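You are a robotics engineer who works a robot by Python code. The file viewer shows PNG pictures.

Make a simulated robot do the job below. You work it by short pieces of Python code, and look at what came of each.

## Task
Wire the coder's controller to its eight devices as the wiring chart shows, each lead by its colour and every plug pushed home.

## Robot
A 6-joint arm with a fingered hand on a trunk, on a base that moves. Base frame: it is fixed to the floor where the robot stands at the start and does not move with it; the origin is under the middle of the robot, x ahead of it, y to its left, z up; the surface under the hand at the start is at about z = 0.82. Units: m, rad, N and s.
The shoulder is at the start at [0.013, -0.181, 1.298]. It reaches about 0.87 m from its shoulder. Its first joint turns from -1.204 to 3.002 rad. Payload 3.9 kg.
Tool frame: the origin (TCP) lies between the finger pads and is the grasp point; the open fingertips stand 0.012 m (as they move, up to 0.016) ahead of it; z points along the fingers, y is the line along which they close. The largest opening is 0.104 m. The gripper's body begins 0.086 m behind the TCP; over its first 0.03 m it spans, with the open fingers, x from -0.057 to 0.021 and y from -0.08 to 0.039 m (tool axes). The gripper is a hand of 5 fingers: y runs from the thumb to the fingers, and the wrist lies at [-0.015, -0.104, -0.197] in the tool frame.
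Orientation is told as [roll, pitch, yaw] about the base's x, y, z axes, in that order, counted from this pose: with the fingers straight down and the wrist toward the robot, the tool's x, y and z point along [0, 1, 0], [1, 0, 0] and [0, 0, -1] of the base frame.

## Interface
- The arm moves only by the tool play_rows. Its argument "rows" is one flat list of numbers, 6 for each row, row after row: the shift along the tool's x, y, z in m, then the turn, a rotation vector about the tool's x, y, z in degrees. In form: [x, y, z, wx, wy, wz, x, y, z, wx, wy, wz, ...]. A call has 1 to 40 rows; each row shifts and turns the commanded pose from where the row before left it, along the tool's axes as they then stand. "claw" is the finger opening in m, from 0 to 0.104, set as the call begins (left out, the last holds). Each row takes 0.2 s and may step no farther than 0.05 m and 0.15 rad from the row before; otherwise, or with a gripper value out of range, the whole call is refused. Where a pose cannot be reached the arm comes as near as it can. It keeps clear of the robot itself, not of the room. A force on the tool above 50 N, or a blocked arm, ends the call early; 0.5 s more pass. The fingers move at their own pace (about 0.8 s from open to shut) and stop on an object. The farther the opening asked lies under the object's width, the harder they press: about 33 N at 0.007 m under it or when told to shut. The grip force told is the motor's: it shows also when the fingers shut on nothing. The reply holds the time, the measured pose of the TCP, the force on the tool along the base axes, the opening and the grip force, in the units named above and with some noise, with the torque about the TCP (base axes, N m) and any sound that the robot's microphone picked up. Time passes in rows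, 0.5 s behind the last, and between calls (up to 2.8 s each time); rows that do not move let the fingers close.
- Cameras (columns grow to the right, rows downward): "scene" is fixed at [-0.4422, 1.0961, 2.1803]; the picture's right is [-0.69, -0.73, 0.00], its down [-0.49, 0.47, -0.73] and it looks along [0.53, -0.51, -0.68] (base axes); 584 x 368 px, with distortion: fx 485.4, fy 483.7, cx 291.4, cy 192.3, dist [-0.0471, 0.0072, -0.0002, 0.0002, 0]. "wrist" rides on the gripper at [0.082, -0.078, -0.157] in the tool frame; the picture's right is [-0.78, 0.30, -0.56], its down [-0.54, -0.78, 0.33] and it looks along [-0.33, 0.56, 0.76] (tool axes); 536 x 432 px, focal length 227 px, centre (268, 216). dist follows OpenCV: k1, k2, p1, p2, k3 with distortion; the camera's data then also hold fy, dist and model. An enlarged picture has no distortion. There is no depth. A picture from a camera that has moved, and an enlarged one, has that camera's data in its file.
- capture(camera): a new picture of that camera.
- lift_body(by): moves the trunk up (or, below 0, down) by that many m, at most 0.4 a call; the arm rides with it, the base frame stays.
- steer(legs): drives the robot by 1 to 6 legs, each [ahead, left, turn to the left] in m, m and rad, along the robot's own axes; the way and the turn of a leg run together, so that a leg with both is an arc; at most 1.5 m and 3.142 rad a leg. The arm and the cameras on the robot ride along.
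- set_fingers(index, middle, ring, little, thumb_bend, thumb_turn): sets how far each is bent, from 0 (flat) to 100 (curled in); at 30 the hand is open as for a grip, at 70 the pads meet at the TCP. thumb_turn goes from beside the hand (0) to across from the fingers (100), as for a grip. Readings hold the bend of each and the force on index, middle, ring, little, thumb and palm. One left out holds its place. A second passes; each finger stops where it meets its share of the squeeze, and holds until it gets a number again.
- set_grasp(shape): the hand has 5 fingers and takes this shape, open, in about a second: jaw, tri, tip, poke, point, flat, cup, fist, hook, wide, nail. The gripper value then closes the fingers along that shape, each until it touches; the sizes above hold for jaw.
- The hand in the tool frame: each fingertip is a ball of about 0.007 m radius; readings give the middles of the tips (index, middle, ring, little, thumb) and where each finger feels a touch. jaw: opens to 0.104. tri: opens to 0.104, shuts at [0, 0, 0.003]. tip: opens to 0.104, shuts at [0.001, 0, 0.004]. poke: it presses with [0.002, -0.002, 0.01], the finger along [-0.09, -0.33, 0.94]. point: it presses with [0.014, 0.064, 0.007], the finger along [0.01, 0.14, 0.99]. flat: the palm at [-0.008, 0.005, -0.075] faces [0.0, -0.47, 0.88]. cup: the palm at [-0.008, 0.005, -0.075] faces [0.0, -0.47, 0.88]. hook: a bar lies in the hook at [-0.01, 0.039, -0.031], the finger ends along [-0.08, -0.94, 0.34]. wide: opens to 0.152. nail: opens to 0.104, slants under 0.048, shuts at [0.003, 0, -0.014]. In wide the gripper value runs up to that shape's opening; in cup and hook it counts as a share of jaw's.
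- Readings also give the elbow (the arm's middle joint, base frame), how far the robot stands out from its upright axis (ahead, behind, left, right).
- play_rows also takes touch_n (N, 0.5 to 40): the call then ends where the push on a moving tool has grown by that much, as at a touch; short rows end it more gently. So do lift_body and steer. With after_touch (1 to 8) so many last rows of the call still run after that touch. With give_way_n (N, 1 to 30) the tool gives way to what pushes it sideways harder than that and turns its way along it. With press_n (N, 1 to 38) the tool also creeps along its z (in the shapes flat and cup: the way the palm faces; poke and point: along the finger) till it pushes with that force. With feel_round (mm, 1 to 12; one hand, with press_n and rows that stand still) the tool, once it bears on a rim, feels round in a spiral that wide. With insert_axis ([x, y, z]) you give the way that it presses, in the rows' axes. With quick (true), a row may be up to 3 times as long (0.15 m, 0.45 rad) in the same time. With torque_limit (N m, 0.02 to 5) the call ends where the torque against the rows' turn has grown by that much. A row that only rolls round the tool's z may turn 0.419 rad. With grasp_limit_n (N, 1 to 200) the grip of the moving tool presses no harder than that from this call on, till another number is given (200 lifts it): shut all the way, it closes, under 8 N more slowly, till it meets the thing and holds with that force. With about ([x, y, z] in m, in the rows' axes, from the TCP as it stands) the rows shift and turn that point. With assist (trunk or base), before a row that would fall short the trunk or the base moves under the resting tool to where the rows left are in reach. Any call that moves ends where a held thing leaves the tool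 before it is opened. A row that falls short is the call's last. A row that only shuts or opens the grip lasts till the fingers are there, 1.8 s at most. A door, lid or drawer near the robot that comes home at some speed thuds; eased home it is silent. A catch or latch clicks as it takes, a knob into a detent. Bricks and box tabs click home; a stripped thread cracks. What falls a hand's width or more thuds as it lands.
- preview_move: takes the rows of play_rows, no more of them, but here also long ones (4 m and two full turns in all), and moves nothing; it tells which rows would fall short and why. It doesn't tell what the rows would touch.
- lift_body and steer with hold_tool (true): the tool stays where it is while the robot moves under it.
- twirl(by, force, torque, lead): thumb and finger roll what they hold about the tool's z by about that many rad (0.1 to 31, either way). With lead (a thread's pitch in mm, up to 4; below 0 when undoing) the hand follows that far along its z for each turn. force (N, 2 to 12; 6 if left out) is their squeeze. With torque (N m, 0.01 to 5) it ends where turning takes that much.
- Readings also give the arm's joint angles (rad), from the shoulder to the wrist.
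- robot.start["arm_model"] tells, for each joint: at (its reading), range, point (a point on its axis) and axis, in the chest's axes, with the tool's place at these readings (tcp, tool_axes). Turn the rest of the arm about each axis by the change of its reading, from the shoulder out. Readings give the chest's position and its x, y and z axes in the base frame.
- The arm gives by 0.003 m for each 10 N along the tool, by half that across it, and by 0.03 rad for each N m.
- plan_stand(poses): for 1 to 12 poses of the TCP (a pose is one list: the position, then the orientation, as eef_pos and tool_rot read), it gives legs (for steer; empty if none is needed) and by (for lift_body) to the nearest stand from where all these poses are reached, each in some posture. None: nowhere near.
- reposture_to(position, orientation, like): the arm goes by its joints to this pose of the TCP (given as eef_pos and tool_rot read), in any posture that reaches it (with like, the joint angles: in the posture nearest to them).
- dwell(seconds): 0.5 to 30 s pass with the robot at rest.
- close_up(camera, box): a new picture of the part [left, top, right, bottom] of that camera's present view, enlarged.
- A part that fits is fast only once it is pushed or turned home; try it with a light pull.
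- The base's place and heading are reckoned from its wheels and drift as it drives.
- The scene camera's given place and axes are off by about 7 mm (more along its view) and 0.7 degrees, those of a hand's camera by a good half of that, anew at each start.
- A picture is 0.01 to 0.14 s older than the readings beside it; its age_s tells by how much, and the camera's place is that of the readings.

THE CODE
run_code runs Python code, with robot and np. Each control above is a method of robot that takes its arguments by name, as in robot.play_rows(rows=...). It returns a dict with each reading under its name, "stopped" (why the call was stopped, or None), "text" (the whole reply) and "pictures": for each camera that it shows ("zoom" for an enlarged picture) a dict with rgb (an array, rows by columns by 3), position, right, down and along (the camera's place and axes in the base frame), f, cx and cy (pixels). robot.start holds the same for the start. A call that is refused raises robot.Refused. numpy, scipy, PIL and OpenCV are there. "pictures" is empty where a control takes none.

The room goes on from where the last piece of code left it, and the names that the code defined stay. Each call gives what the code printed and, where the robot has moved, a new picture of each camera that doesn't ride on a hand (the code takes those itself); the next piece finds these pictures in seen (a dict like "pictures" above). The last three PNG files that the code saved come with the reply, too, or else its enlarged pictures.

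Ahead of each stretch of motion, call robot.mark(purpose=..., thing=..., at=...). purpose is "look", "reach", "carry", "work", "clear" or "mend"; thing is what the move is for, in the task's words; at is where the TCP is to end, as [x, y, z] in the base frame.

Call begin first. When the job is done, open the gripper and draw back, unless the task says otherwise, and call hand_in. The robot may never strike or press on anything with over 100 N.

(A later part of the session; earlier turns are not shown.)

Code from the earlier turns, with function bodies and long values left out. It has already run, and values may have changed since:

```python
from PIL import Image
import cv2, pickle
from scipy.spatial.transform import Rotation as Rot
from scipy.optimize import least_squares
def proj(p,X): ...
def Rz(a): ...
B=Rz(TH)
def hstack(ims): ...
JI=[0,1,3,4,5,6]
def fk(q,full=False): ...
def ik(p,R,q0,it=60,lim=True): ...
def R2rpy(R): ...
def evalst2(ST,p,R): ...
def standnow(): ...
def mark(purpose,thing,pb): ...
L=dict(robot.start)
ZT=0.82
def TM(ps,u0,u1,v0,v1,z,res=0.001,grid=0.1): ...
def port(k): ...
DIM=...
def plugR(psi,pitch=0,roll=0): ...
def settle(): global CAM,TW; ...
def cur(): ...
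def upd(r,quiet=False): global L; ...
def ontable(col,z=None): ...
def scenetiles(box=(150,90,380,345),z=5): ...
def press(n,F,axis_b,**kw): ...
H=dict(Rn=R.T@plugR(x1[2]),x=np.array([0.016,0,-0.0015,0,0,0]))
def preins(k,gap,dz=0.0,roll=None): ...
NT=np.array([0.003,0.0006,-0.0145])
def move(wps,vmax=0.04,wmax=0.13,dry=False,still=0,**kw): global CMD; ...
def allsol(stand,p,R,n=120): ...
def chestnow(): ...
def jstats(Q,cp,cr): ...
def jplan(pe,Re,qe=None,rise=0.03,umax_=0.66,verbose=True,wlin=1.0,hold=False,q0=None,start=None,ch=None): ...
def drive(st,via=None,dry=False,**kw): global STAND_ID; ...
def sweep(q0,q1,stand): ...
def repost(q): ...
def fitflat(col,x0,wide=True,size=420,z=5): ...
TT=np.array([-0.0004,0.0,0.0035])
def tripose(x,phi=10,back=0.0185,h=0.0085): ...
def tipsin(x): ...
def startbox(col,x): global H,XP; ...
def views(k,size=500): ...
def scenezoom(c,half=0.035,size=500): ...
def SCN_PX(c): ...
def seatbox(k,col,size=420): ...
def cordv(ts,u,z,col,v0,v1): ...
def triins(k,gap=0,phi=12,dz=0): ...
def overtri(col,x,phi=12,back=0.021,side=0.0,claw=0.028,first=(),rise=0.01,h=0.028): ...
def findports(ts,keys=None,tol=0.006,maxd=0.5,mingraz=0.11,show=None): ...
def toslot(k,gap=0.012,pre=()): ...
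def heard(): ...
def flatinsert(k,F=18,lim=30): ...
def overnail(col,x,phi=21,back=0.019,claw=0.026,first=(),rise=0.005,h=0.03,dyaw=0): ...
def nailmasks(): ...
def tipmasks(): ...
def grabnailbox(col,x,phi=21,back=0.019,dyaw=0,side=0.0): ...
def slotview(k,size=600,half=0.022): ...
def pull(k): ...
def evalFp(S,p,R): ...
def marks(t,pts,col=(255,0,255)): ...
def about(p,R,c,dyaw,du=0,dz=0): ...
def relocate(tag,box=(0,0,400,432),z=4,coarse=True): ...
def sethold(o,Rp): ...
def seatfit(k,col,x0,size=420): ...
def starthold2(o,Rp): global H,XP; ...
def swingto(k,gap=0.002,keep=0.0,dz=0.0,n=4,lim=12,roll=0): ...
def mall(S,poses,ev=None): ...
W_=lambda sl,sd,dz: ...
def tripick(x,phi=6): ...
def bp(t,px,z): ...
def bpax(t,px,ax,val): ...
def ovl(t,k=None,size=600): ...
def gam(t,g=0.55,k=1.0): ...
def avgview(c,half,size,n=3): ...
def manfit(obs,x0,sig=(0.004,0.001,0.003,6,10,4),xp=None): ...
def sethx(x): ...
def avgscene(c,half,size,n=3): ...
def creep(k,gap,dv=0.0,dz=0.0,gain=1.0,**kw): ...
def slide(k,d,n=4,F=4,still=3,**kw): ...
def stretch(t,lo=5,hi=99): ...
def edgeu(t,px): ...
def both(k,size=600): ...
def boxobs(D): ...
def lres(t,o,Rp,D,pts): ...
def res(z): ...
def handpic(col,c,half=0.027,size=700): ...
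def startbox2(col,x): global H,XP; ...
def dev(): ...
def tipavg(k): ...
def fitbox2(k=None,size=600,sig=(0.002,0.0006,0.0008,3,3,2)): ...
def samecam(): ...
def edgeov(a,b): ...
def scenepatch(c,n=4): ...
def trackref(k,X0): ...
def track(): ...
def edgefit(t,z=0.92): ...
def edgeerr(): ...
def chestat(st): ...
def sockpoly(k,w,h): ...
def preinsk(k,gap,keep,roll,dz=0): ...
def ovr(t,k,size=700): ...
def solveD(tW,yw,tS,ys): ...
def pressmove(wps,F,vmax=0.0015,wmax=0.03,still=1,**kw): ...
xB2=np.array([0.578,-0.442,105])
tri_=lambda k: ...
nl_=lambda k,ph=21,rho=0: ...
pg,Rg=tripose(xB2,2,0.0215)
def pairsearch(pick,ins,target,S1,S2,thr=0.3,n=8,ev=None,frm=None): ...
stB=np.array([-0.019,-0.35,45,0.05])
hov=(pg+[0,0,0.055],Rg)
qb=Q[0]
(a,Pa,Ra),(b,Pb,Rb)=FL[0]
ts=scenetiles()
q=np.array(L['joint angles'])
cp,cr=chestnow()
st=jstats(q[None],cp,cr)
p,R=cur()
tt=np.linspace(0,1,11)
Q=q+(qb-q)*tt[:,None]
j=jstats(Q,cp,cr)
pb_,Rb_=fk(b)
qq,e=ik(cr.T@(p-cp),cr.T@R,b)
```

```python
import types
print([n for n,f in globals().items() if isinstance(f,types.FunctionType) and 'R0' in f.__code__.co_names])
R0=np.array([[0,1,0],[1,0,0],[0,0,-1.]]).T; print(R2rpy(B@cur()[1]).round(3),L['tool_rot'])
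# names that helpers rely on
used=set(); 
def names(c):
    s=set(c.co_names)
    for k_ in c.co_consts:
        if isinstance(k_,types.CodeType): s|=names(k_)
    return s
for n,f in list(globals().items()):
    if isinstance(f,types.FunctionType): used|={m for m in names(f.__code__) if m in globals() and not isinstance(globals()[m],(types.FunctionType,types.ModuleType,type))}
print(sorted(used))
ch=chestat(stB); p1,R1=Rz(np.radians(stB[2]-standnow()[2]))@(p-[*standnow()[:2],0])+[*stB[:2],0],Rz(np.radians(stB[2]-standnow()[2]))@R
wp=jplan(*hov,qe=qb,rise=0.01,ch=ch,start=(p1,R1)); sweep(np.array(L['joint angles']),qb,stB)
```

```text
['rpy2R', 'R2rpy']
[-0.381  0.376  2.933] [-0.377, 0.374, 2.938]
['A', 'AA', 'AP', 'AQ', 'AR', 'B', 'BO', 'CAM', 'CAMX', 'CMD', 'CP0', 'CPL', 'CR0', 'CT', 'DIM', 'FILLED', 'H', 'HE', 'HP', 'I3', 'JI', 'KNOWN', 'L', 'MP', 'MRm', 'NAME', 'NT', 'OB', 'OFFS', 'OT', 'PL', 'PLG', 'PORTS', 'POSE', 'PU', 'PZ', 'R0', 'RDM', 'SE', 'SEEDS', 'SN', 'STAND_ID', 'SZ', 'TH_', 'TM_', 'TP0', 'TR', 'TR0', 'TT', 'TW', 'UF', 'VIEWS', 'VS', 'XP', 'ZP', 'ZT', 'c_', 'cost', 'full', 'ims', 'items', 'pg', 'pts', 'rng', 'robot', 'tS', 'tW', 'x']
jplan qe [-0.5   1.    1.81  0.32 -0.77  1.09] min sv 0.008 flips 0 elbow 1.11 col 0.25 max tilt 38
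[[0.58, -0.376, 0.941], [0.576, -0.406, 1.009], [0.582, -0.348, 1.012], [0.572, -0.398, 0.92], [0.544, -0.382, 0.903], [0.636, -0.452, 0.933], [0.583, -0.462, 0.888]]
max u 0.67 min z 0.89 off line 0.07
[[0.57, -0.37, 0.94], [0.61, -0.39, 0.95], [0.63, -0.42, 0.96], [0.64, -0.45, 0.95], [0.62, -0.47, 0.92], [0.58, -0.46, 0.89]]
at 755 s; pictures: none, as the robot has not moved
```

```python
import dis
def gl(c):
    s={i.argval for i in dis.get_instructions(c) if i.opname=='LOAD_GLOBAL'}
    for k_ in c.co_consts:
        if isinstance(k_,types.CodeType): s|=gl(k_)
    return s
for nm in ('A','x','pg','pts','c_','tS','tW','cost','full','ims','items','a','b','k','s','m','t','z','D','M','X','Q','W','fn','o','w','h','th','tw'):
    u_=[n for n,f in list(globals().items()) if isinstance(f,types.FunctionType) and nm in gl(f.__code__)]
    if u_: print(nm,u_)
drive(stB)
hv=(pg+[0,0,0.075],Rg); m_,Q_,_=evalst2([standnow()],*hv); print(m_,Q_[0].round(2)); cp,cr=chestnow(); qh,_=ik(cr.T@(hv[0]-cp),cr.T@hv[1],Q_[0]); print(qh.round(2),jstats(qh[None],cp,cr)[2]); sweep(np.array(L['joint angles']),qh,standnow())
```

```text
A ['W_']
pg ['W_']
pts ['res']
tS ['manfit']
tW ['res']
ims ['fitobs']
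fn ['manfit']
   drive clearance 0.024 tcp u 0.580..0.622 end [ 0.58  -0.376  0.941]
t 756.9 stop None tcp [ 581.9 -384.4  939.2] rd-cam [-1.5 -0.7  0.5] F [-0.1 -0.6 -0.1] w 0.0251 g 0.1 ff 0.0 0.1
   stand [-0.018 -0.354 44.454  0.051]
[0.177] [-0.58  1.14  0.    1.86  0.32 -0.74  1.24]
[-0.56  1.1   0.    1.87  0.33 -0.77  1.18] [0.038]
max u 0.67 min z 0.90 off line 0.07
[[0.58, -0.38, 0.94], [0.61, -0.4, 0.95], [0.63, -0.42, 0.96], [0.63, -0.45, 0.95], [0.61, -0.47, 0.93], [0.58, -0.46, 0.9]]
at 757 s; pictures: scene
```

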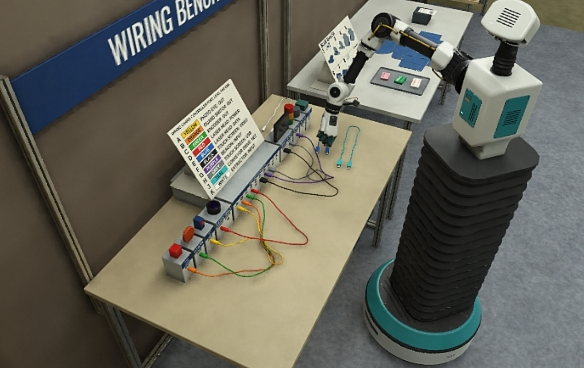

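```python
repost(qh); print(np.round(cur()[1],2))
upd(robot.set_grasp(shape='tri'))
v=relocate('b2a',box=(0,0,536,432),z=4,coarse=True)
x,im=fitflat('blue',xB2,wide=True,size=600,z=5)
hstack([im,Image.fromarray(v['base']['rgb']).resize((744,600))]).save('a.png')
```

```text
reposture to [ 0.583 -0.463  0.908]
t 760.0 stop None tcp [ 582.9 -462.4  909.1] rd-cam [ 0.6 -0.1 -0.7] F [ 0.   0.6 -0.7] w 0.0251 g 0.1 ff 0.0 0.1
   q [-0.574  1.121  1.883  0.321 -0.768  1.216]
[[-0.26  0.97 -0.01]
 [ 0.96  0.26  0.04]
 [ 0.04 -0.   -1.  ]]
t 760.9 stop None tcp [ 583.  -462.4  908.7] rd-cam [ 0.7 -0.1 -0.7] F [ 0.2  0.1 -0.6] w 0.096 g 0.0 ff 0.1 0.1
coarse score 1.0 of 1: yaw 0.4 du 0 dv 1
located; shift mm [-0.2 -0.1] yaw -0.15 stand [-0.018 -0.355 44.708  0.051] resid dv,dz {'J': (0.1, -0.0), 'K': (-0.1, 0.0)}
flat fit [ 577.  -445.9  107.5] n 91 good 60 rms 0.19 6
at 761 s; pictures: scene, a.png
```

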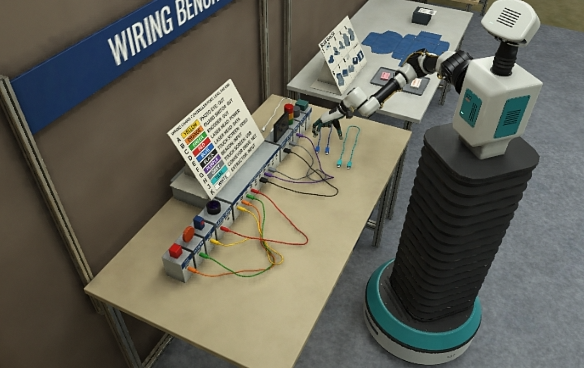

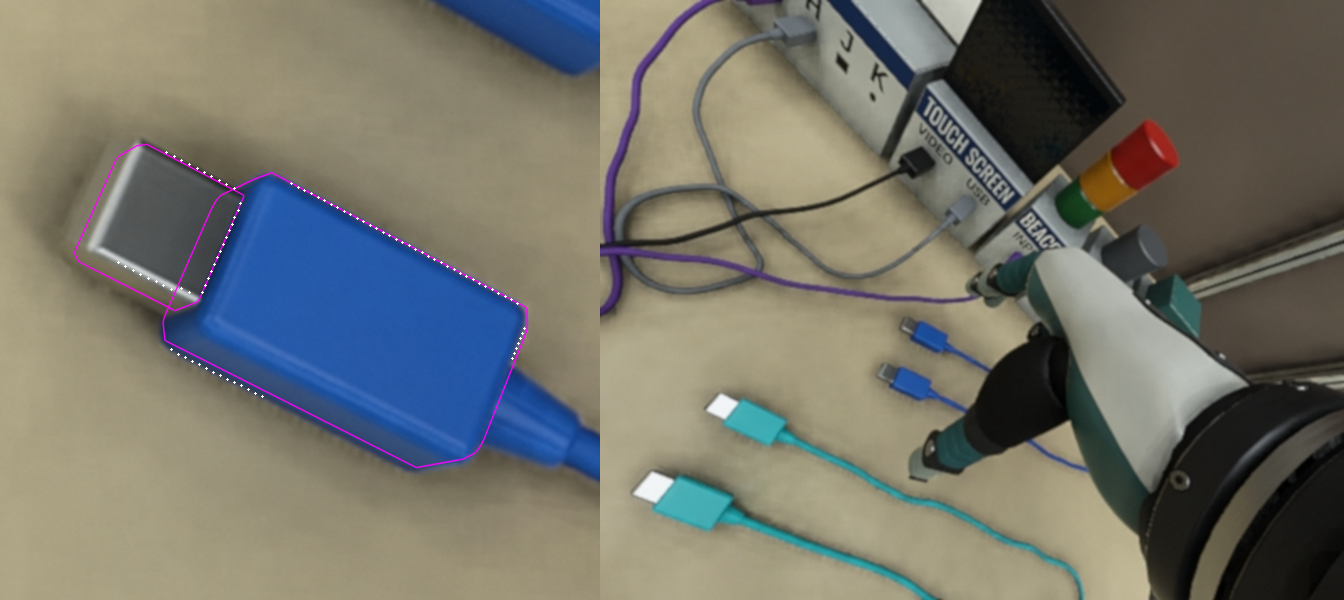

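```python
print(x, L['shape'], L['gripper_width'], standnow(), cur()[0])
o,Rp=ontable('blue',ZT+0.00695)(x); c=o-0.011*Rp[:,0]
tb=avgview(c,0.03,900,n=4)
Image.fromarray(tb['rgb']).save('a.png')
Image.fromarray(CAM['rgb']).resize((1072,864)).save('b.png')
```

```text
[  0.577  -0.446 107.494] tri 0.096 [-0.018 -0.355 44.708  0.051] [ 0.583 -0.461  0.909]
at 761 s; pictures: a.png, b.png
```

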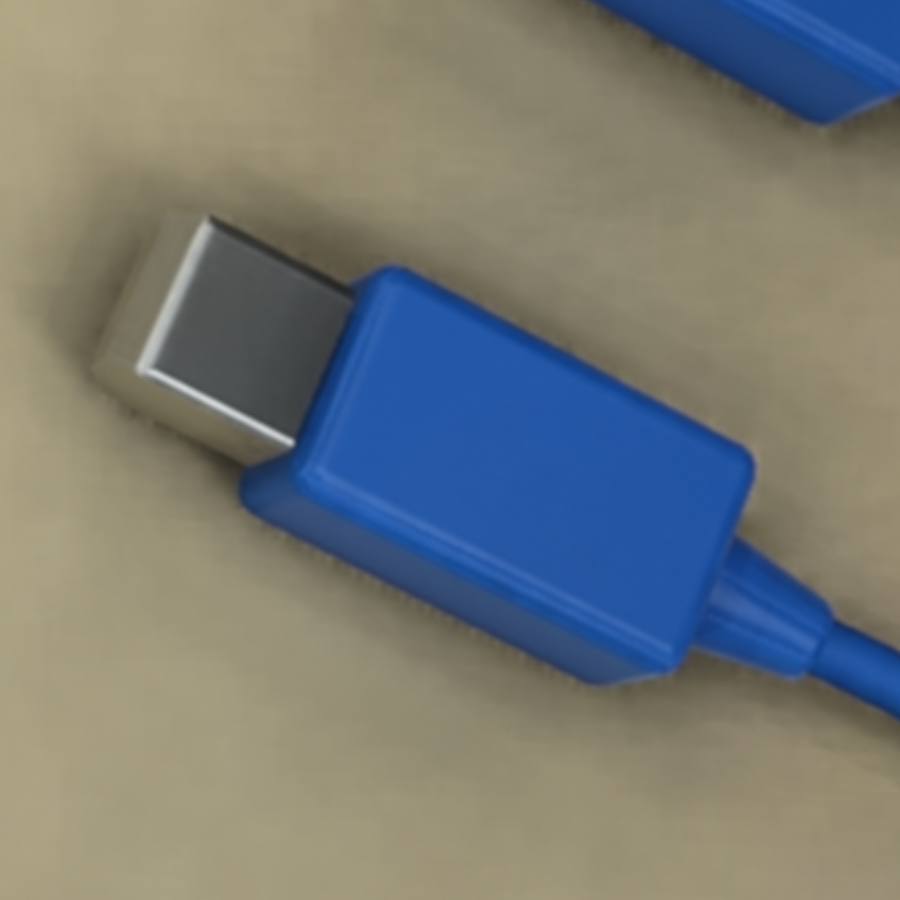

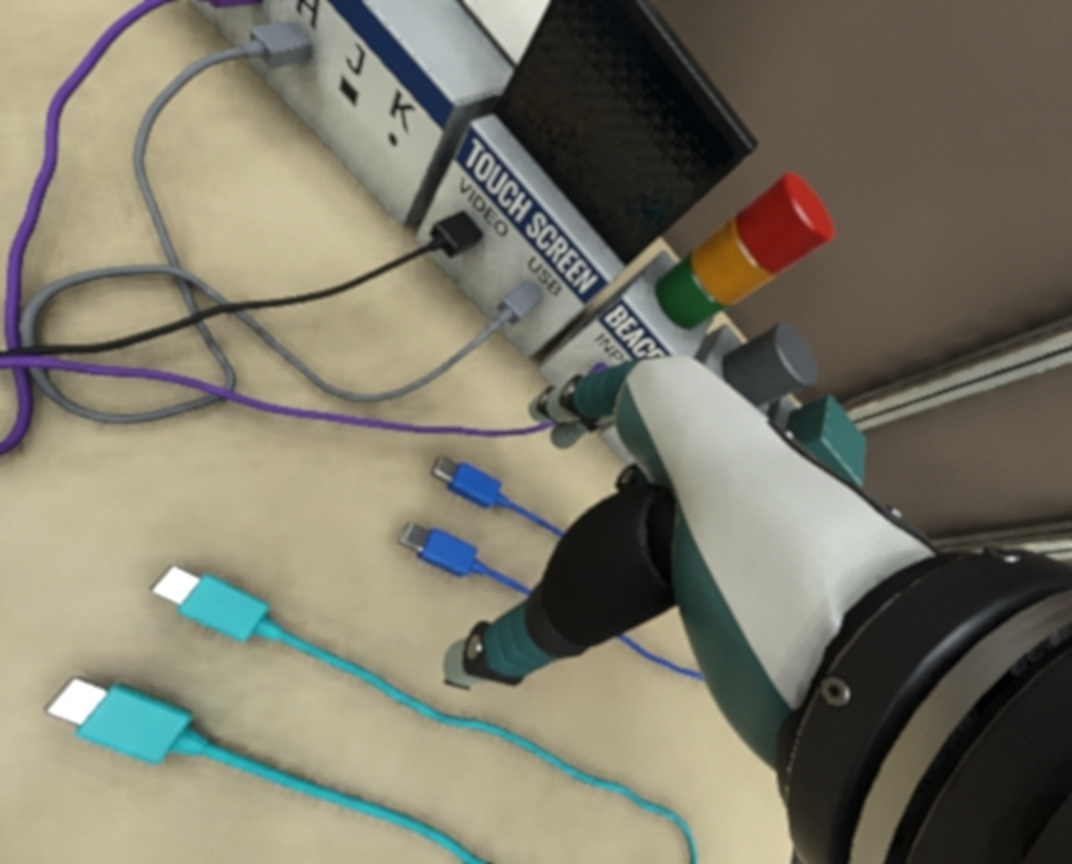

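```python
pts=dict(far=[(420,272),(740,440)],near=[(255,515),(585,681)],rear=[(752,478),(688,655)],
 tfar=[(215,217),(350,288)],tnear=[(148,373),(290,446)],tbot=[(135,402),(243,461)],taper=[(207,222),(143,365)],tfront=[(168,216),(97,355)])
def f_(z,show=False):
    D=dict(DIM['blue'],w=z[3],Lb=z[4],tw=z[5],th=z[6],Lt=z[7],h=z[8]); o=np.array([z[0],z[1],ZT+z[8]/2]); Rp=plugR(z[2])
    return np.r_[lres(tb,o,Rp,D,pts),(z[8]-0.0139)/0.0002]
z0=np.r_[x,0.016,0.03,0.0112,0.0072,0.011,0.0139]
so=least_squares(f_,z0,x_scale=[.001,.001,1,.001,.001,.001,.001,.001,.001]); print((so.x*[1000,1000,1,1000,1000,1000,1000,1000,1000]).round(2),so.fun.round(1))
z=so.x; D=dict(DIM['blue'],w=z[3],Lb=z[4],tw=z[5],th=z[6],Lt=z[7],h=z[8]); o=np.array([z[0],z[1],ZT+z[8]/2]); Rp=plugR(z[2])
im=np.ascontiguousarray(tb['rgb']).copy()
for k_,X in boxobs(D).items():
    P=proj(tb,np.array(X)@Rp.T+o); cv2.line(im,tuple(np.int32(P[0])),tuple(np.int32(P[1])),(255,0,255),1,cv2.LINE_AA)
Image.fromarray(im).save('a.png')
print((tb['position']-o)@Rp)
```

```text
[ 557.85 -385.82  107.47   16.83   92.8    11.36    8.37  -49.49   13.92] [-0.   0.5  0.3  0.2 -1.8  1.8  0.2  0.3 -0.2  0.2 -1.   1.5  3.   2.7 -0.3 -5.4  0.1]
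[-0.     0.072  0.249]
at 761 s; pictures: a.png
```

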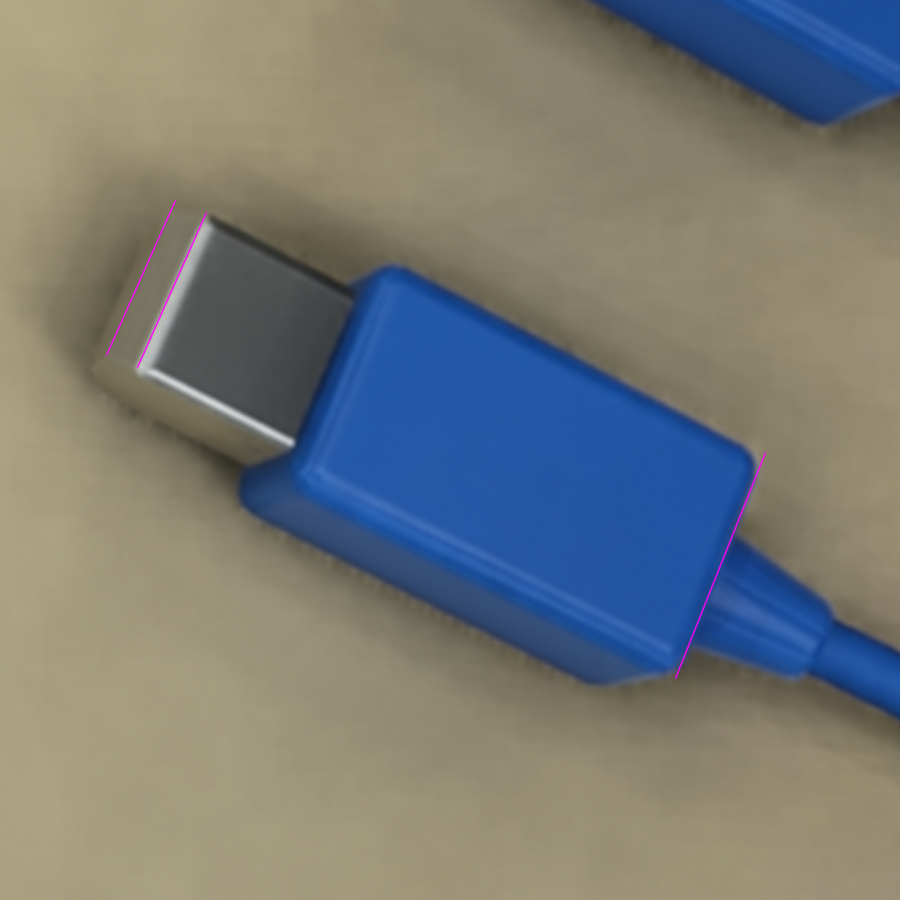

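```python
def f_(z):
    D=dict(DIM['blue'],w=z[3],Lb=z[4],tw=z[5],th=z[6],Lt=z[7],h=z[8]); o=np.array([z[0],z[1],ZT+z[8]/2]); Rp=plugR(z[2])
    X=np.array([[-0.0001,-D['w']/2,D['h']/2-0.001],[-0.0001,D['w']/2,D['h']/2-0.001]]); P=proj(tb,X@Rp.T+o); T=P[1]-P[0]; N=np.array([T[1],-T[0]])/np.linalg.norm(T); pxm=tb['f']/np.linalg.norm(o-tb['position'])
    return np.r_[lres(tb,o,Rp,D,pts),(z[8]-0.0139)/0.0002,(np.array([(354,302),(298,436)])-P[0])@N/pxm/0.0001]
so=least_squares(f_,z0,x_scale=[.001,.001,1,.001,.001,.001,.001,.001,.001]); print((so.x*[1000,1000,1,1000,1000,1000,1000,1000,1000]).round(2),so.fun.round(1))
z=so.x; D=dict(DIM['blue'],w=z[3],Lb=z[4],tw=z[5],th=z[6],Lt=z[7],h=z[8]); o=np.array([z[0],z[1],ZT+z[8]/2]); Rp=plugR(z[2])
im=np.ascontiguousarray(tb['rgb']).copy()
for k_,X in boxobs(D).items():
    P=proj(tb,np.array(X)@Rp.T+o); cv2.line(im,tuple(np.int32(P[0])),tuple(np.int32(P[1])),(255,0,255),1,cv2.LINE_AA)
Image.fromarray(im).save('a.png')
print((tb['position']-o)@Rp)
```

```text
[ 576.57 -445.33  107.49   16.83   30.42   11.36    8.38   12.9    13.92] [-0.   0.5  0.4  0.1 -1.8  1.8  0.1  0.3 -0.2  0.3 -1.1  1.5  3.1  2.8 -0.3 -5.6  0.1 -0.5  0.5]
[0.062 0.072 0.249]
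at 761 s; pictures: a.png
```

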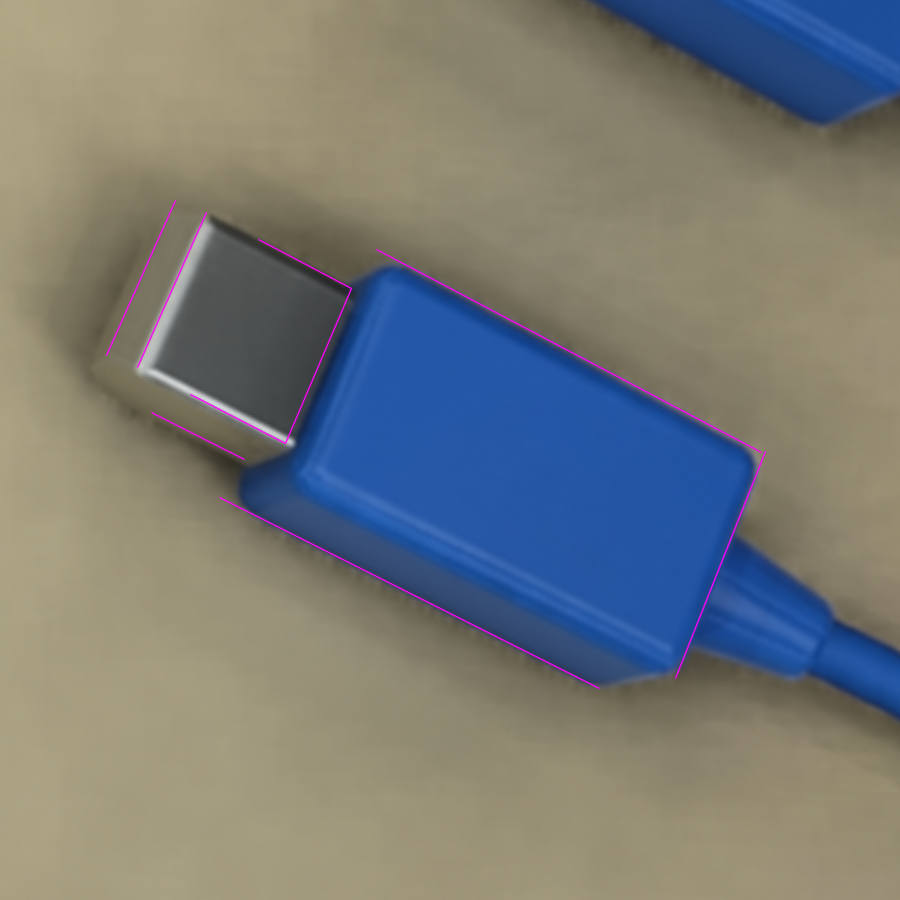

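```python
for c_ in ('blue','teal'): DIM[c_].update(w=0.0168,h=0.0139,Lb=0.0303,tw=0.0116,th=0.0081,Lt=0.0128)
x=np.array([0.57657,-0.44533,107.49])
x2,im=fitflat('blue',x,wide=False); im.save('a.png')
print(TT,NT)
tJ=avgview(port('J'),0.02,500,n=3); tJ['rgb']=np.ascontiguousarray(tJ['rgb']); Image.fromarray(tJ['rgb']).save('b.png')
```

```text
flat fit [ 576.7 -445.8  107.1] n 95 good 88 rms 0.12 7
[-0.     0.     0.004] [ 0.003  0.001 -0.015]
at 761 s; pictures: a.png, b.png
```

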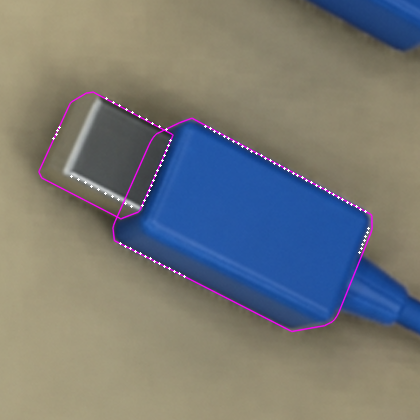

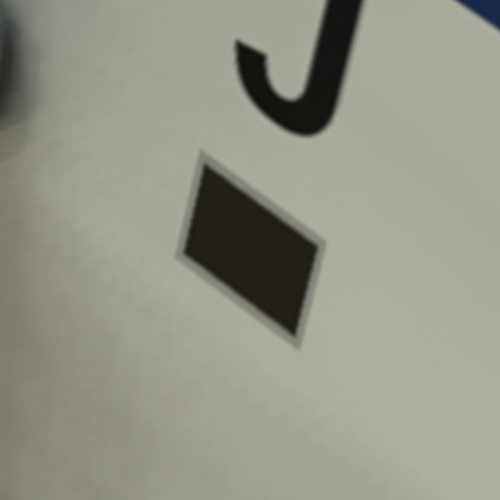

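```python
x=np.array([0.5766,-0.4455,107.3])
pg,Rg=tripose(x,2,0.0215); mark('reach','blue lead plug',pg)
move([(pg+[0,0,0.020],Rg)],vmax=0.02,claw=0.027,still=1); settle()
x2,im=fitflat('blue',x,wide=False); tipsin(x2); print(L['bend'])
hstack([im,Image.fromarray(CAM['rgb']).resize((521,420))]).save('a.png')
```

```text
t 762.7 stop None tcp [ 583.4 -466.3  852.1] rd-cam [ 0.   1.1 -0.2] F [ 0.4  0.2 -0.2] w 0.0271 g 0.0 ff 0.0 0.1
    miss mm [ 0.5 -0.5 -0.6] deg [-0.04  0.07 -0.28] margin 0.62
flat fit [ 577.3 -446.2  107.2] n 100 good 93 rms 0.12 7
   tips [array([-11.8, -18.7,  27.6]), array([-29.4, -19.9,  26.7]), array([-20.6,  20.3,  28.2])] [0.0, 0.0, 0.1, 0.0, 0.1, 0.1]
[61.0, 61.0, 95.0, 96.0, 59.0, 100.0]
at 763 s; pictures: scene, a.png
```

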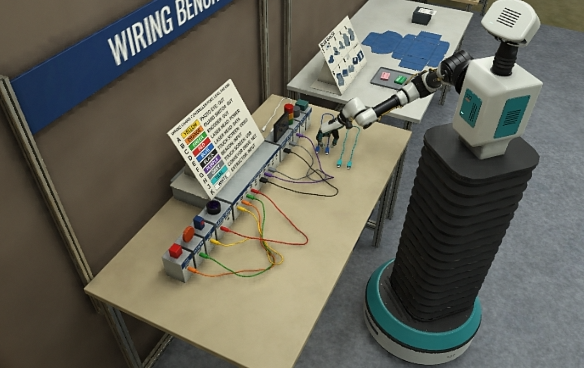

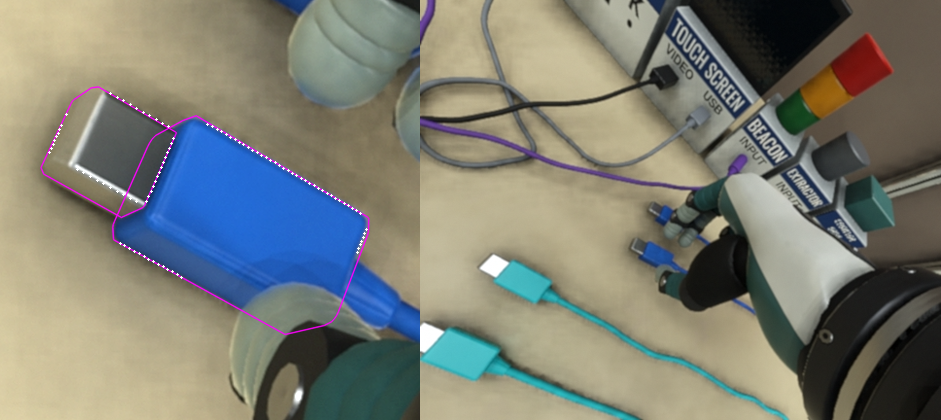

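```python
x=x2.copy(); p,R=cur(); A=plugR(x[2])
d=0.0006*A[:,0]-0.0004*A[:,1]
move([(p+d+[0,0,-0.012],R,0.008),(p+d+[0,0,-0.0188],R,0.004)])
if max(L['finger forces'])<0.8: press(3,3,[0,0,-1])
x2,im=fitflat('blue',x,wide=False); tipsin(x2); im.save('a.png')
```

```text
t 764.0 stop None tcp [ 583.2 -465.8  836.5] rd-cam [-0.7 -0.2 -0.8] F [-0.8 -1.5  4.8] w 0.0268 g 0.1 ff 0.0 0.0
    ['touch: [-, [-0.0086, 0.0349, 0.0009], -, -, -]']
    miss mm [-0.4 -0.2  3.3] deg [ 0.14 -0.22 -0.  ] margin 0.76
flat fit [ 577.7 -446.8  107.3] n 105 good 91 rms 0.12 7
   tips [array([-10.7, -19.7,  11.9]), array([-28.6, -19.4,  11.9]), array([-19.8,  22.4,  12.7])] [0.0, 4.4, 0.0, 0.0, 0.0, 0.0]
at 764 s; pictures: scene, a.png
```

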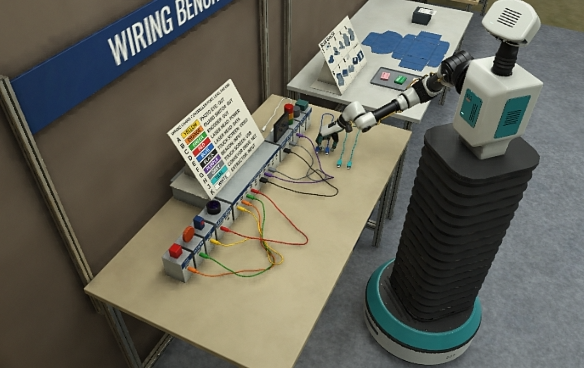

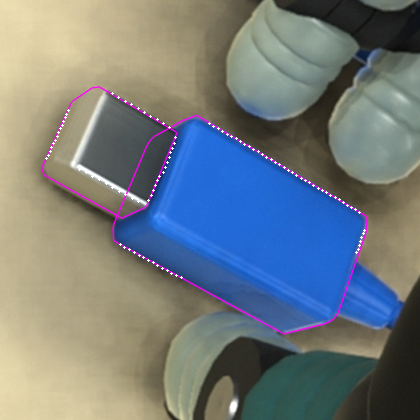

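```python
x=x2.copy(); p,R=cur(); A=plugR(x[2])
move([(p+0.001*A[:,1]+[0,0,0.0005],R,0.002),(p+0.002*A[:,1]+[0,0,-0.0005],R,0.002)],claw=0.0205)
press(4,3,[0,0,-1])
x2,im=fitflat('blue',x,wide=False); tipsin(x2); im.save('a.png')
```

```text
t 765.3 stop None tcp [ 583.2 -464.6  834.5] rd-cam [ 0.   0.8 -0.3] F [-1.2 -1.6  5.3] w 0.0201 g 1.9 ff 0.6 1.0
    ['touch: [[0.008, 0.01, 0.0027], [-0.0086, 0.0328, 0.0009], -, -, [-0.0006, -0.0074, 0.0016]]']
    miss mm [ 1.9  1.7 -1.6] deg [ 0.01 -0.2  -0.09] margin 0.78
t 766.6 stop None tcp [ 581.9 -465.2  835. ] rd-cam [ 0.6 -1.1 -0.9] F [-0.2 -0.1  3.1] w 0.0152 g 0.8 ff 0.4 0.8
    ['mean force: [-0.12, -0.54, 3.77]', 'touch: [[0.0088, 0.009, 0.0035], [-0.0084, 0.0333, 0.0013], -, -, [0.0, -0.0084, 0.0026]]']
flat fit [ 577.3 -445.4  106.5] n 73 good 57 rms 0.14 7
   tips [array([-11.4, -13.9,  10.5]), array([-29.5, -13.8,  11.2]), array([-20.9,  16.7,  10.4])] [0.4, 3.3, 0.1, 0.0, 0.8, 0.1]
at 767 s; pictures: scene, a.png
```

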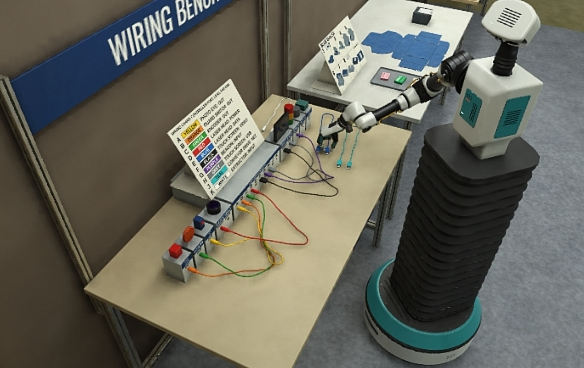

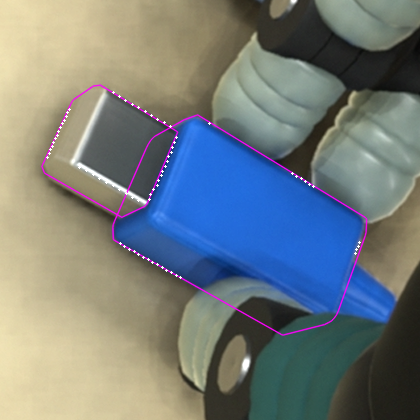

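```python
x=x2.copy(); p,R=cur(); A=plugR(x[2])
move([(p+0.004*A[:,1]+[0,0,0.0005],R,0.004),(p+0.008*A[:,1]+0.0008*A[:,0]+[0,0,-0.001],R,0.004)])
press(5,3,[0,0,-1])
x=x+np.r_[0.008*A[:2,1],0]
x2,im=fitflat('blue',x,wide=True); tipsin(x2); im.save('a.png')
```

```text
t 767.9 stop None tcp [ 574.5 -466.9  832.7] rd-cam [ 0.  -0.7  0.1] F [0.6 0.2 1.4] w 0.0141 g 0.8 ff 0.4 0.7
    ['touch: [[0.0077, 0.0087, 0.0038], [-0.0111, 0.0122, 0.0091], -, -, [-0.0003, -0.0079, 0.003]]']
    miss mm [ 0.4 -0.2 -1.3] deg [-0.06  0.21  0.08] margin 0.76
t 769.1 stop None tcp [ 574.7 -466.9  832.4] rd-cam [ 0.  -0.7  0.1] F [0.5 1.  3. ] w 0.0141 g 0.9 ff 0.3 0.8
    ['mean force: [0.33, 0.21, 2.31]', 'touch: [[0.0085, 0.0085, 0.0036], [-0.012, 0.0132, 0.0111], -, -, [0.0002, -0.0079, 0.0024]]']
flat fit [ 569.2 -447.4  108.7] n 66 good 60 rms 0.09 6
   tips [array([-12. , -14.6,   7.6]), array([-29.5, -13.4,   7.7]), array([-20.3,  16.6,   7.8])] [0.3, 2.5, 0.0, 0.1, 0.8, 0.0]
at 769 s; pictures: scene, a.png
```

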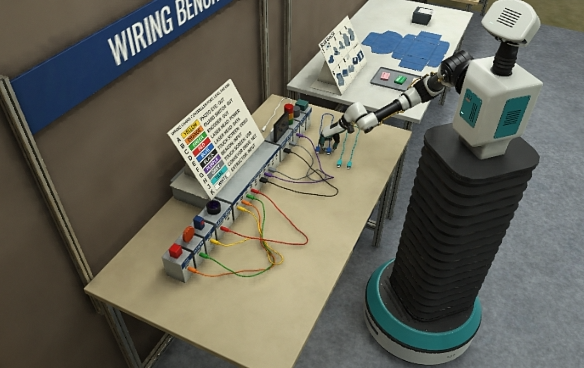

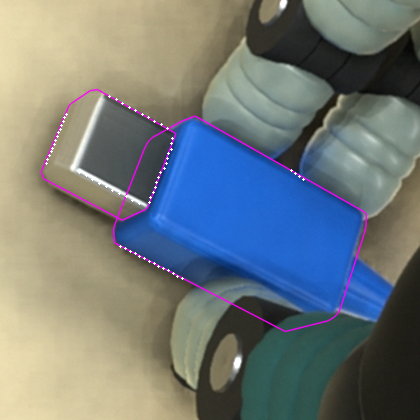

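```python
x=x2.copy()
press(7,3,[0,0,-1],claw=0.0,grasp_limit_n=24)
x3,im0=fitflat('blue',x,wide=True); tipsin(x3); im=startbox2('blue',x3)
print(Rot.from_matrix(cur()[1]@H['R']).as_euler('ZYX',degrees=True), Rot.from_matrix(H['R']).as_euler('ZYX',degrees=True))
hstack([im0.resize((600,600)),im]).save('a.png')
```

```text
t 771.1 stop None tcp [ 574.5 -467.4  831.8] rd-cam [-0.3 -0.1 -0.3] F [-1.  -0.4  3. ] w 0.0122 g 24.1 ff 12.9 23.2
    ['mean force: [-0.2, -0.36, 2.98]', 'touch: [[0.0078, 0.01, 0.0039], [-0.009, 0.0113, 0.0033], -, -, [0.0004, -0.0069, 0.0021]]']
flat fit [ 570.6 -447.7  107.2] n 61 good 45 rms 0.12 5
   tips [array([-11.8, -12.2,   7.8]), array([-29.3, -12.4,   7.9]), array([-19.6,  14.6,   8.9])] [12.9, 10.6, 0.1, 0.0, 23.2, 0.1]
{'tipfar': (-0.07, 10), 'tipnear': (-0.68, 10), 'tipfront': (0.04, 14), 'front': (-0.41, 14), 'near': (0.01, 14)}
in hand mm [20.1 -1.1 -1.4]
[107.223   0.      0.   ] [ -0.224  -2.143 179.983]
at 771 s; pictures: scene, a.png
```

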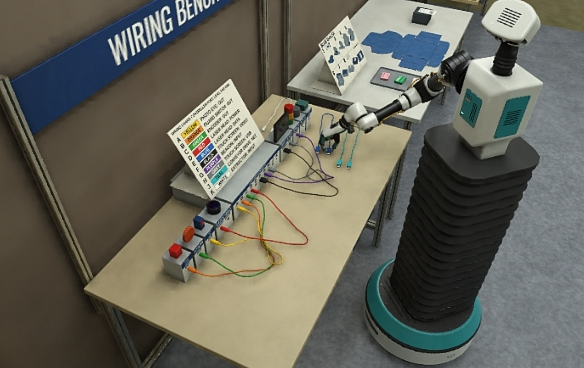

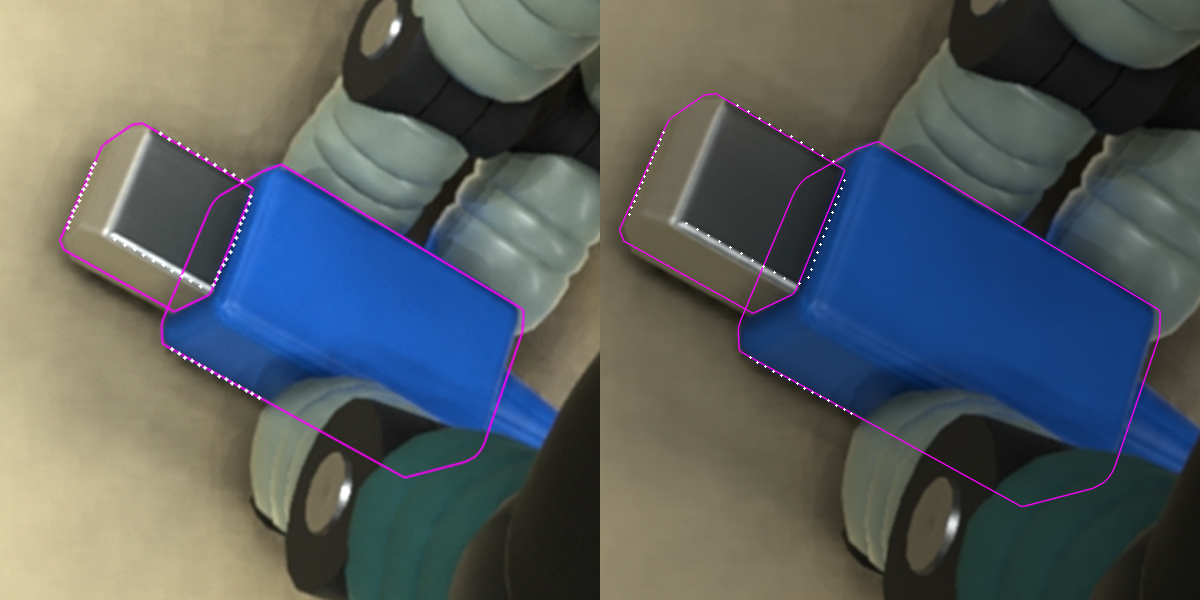

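```python
stE=(0.045,0.23,30)
p,R=cur(); pe,Re=preins('E',0.10)
mark('carry','blue lead plug to controller port E',pe)
move([(p+[0,0,0.015],R,0.008),(p+[-0.003,0.01,0.082],R,0.02)])
drive(stE,dry=True)
S=[(*stE,0.05)]
for g in (0.13,0.06,0.0,-0.013): print(g,mall(S,[preins('E',g)],evalst2))
tt=samecam(); hstack([Image.fromarray(edgeov(H['ref']['rgb'],tt['rgb'])),Image.fromarray(CAM['rgb']).resize((868,700))]).save('a.png')
```

```text
t 772.9 stop None tcp [ 569.1 -456.9  913.4] rd-cam [ 1.9  0.6 -1.3] F [ 0.2  0.4 -0.1] w 0.0118 g 23.8 ff 11.6 22.6
    ['touch: [[0.0093, 0.0094, 0.0043], [-0.0086, 0.012, 0.004], -, -, [-0.0008, -0.0071, 0.0029]]']
    miss mm [-2.4  0.6 -0.4] deg [-0.14  0.06 -0.08] margin 0.52
   drive clearance 0.025 tcp u 0.563..0.587 end [ 0.587 -0.018  0.913]
0.13 [0.166]
0.06 [0.289]
0.0 [0.459]
-0.013 [0.328]
at 773 s; pictures: scene, a.png
```

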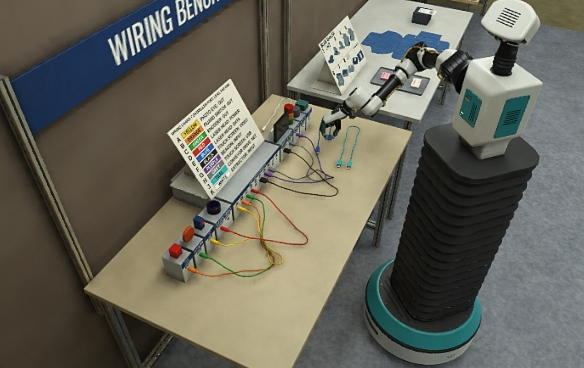

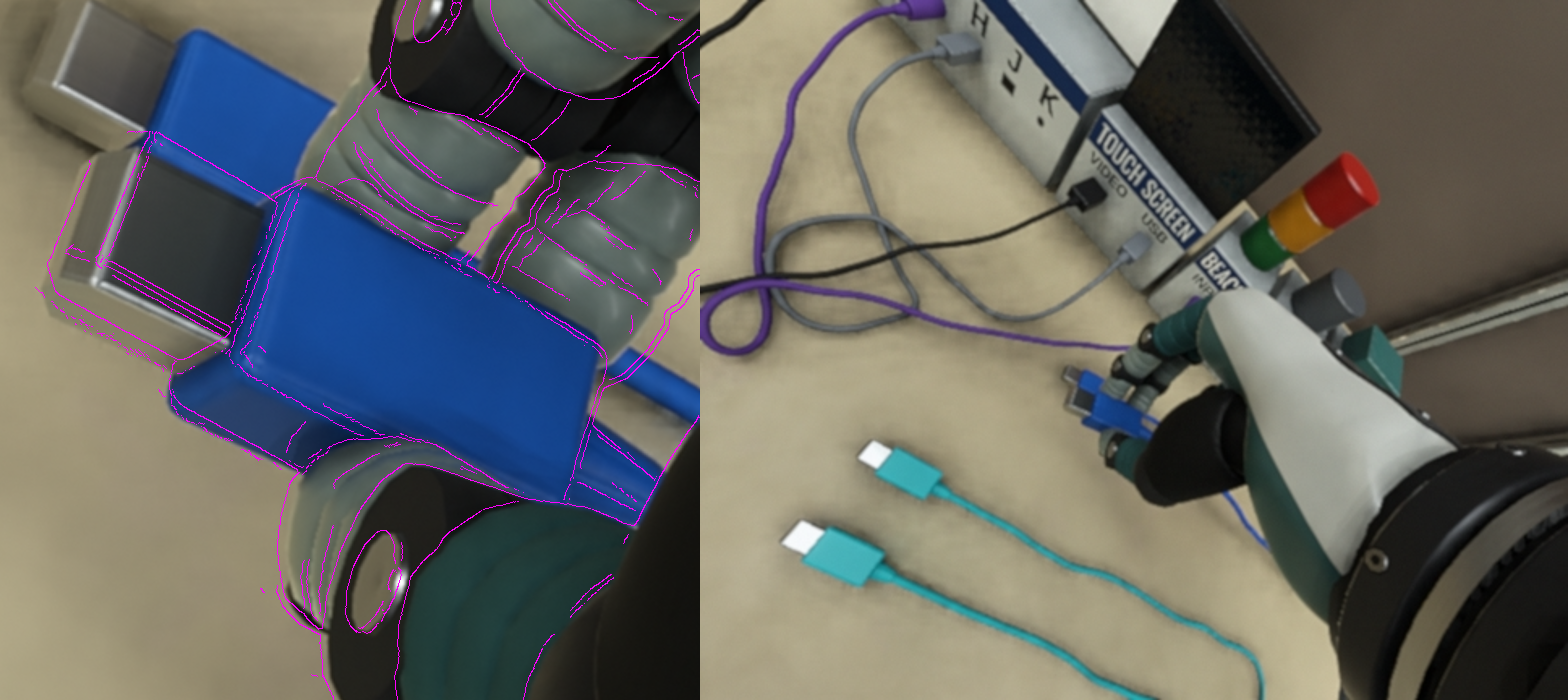

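```python
drive(stE,touch_n=6)
Image.fromarray(CAM['rgb']).resize((1072,864)).save('a.png')
```

```text
drive clearance 0.025 tcp u 0.563..0.587 end [ 0.587 -0.018  0.913]
t 785.2 stop None tcp [587.  -30.  910.9] rd-cam [-1.3 -1.9  2.5] F [-0.6  0.1 -0.5] w 0.0125 g 24.7 ff 13.1 23.1
    ['touch: [[0.009, 0.0097, 0.0035], [-0.0086, 0.0094, 0.0042], -, -, [-0.0004, -0.007, 0.0015]]']
   stand [ 0.043  0.224 29.123  0.051]
at 785 s; pictures: scene, a.png
```

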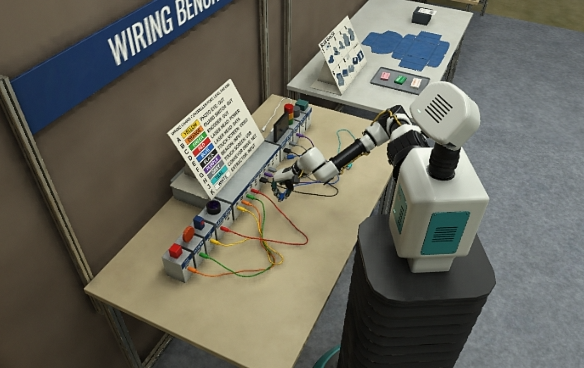

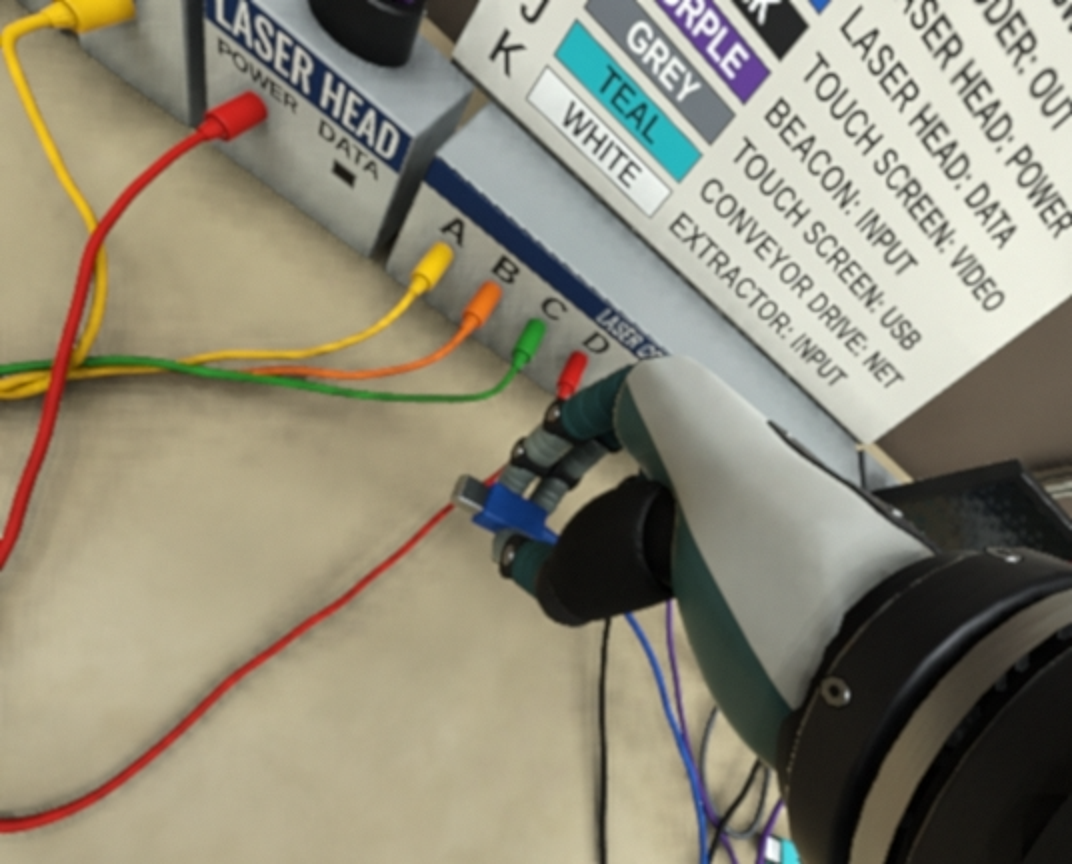

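```python
v=relocate('atE')
print(standnow(),cur()[0])
tt=samecam(); ts=avgscene(np.array([0.58,-0.40,0.83]),0.25,700,n=1)
hstack([Image.fromarray(edgeov(H['ref']['rgb'],tt['rgb'])),Image.fromarray(tt['rgb'])]).save('a.png')
q=robot.close_up(camera='scene',box=[250,110,390,220])['pictures']['zoom']; Image.fromarray(q['rgb']).resize((1120,880)).save('b.png')
```

```text
coarse score 1.0 of 2: yaw 0.2 du 3 dv 9
located; shift mm [ 0.1 -0.2] yaw 0.00 stand [ 0.046  0.231 29.323  0.051] resid dv,dz {'data': (-0.0, 0.0)}
[ 0.046  0.231 29.323  0.051] [ 0.59  -0.021  0.911]
at 785 s; pictures: a.png, b.png
```

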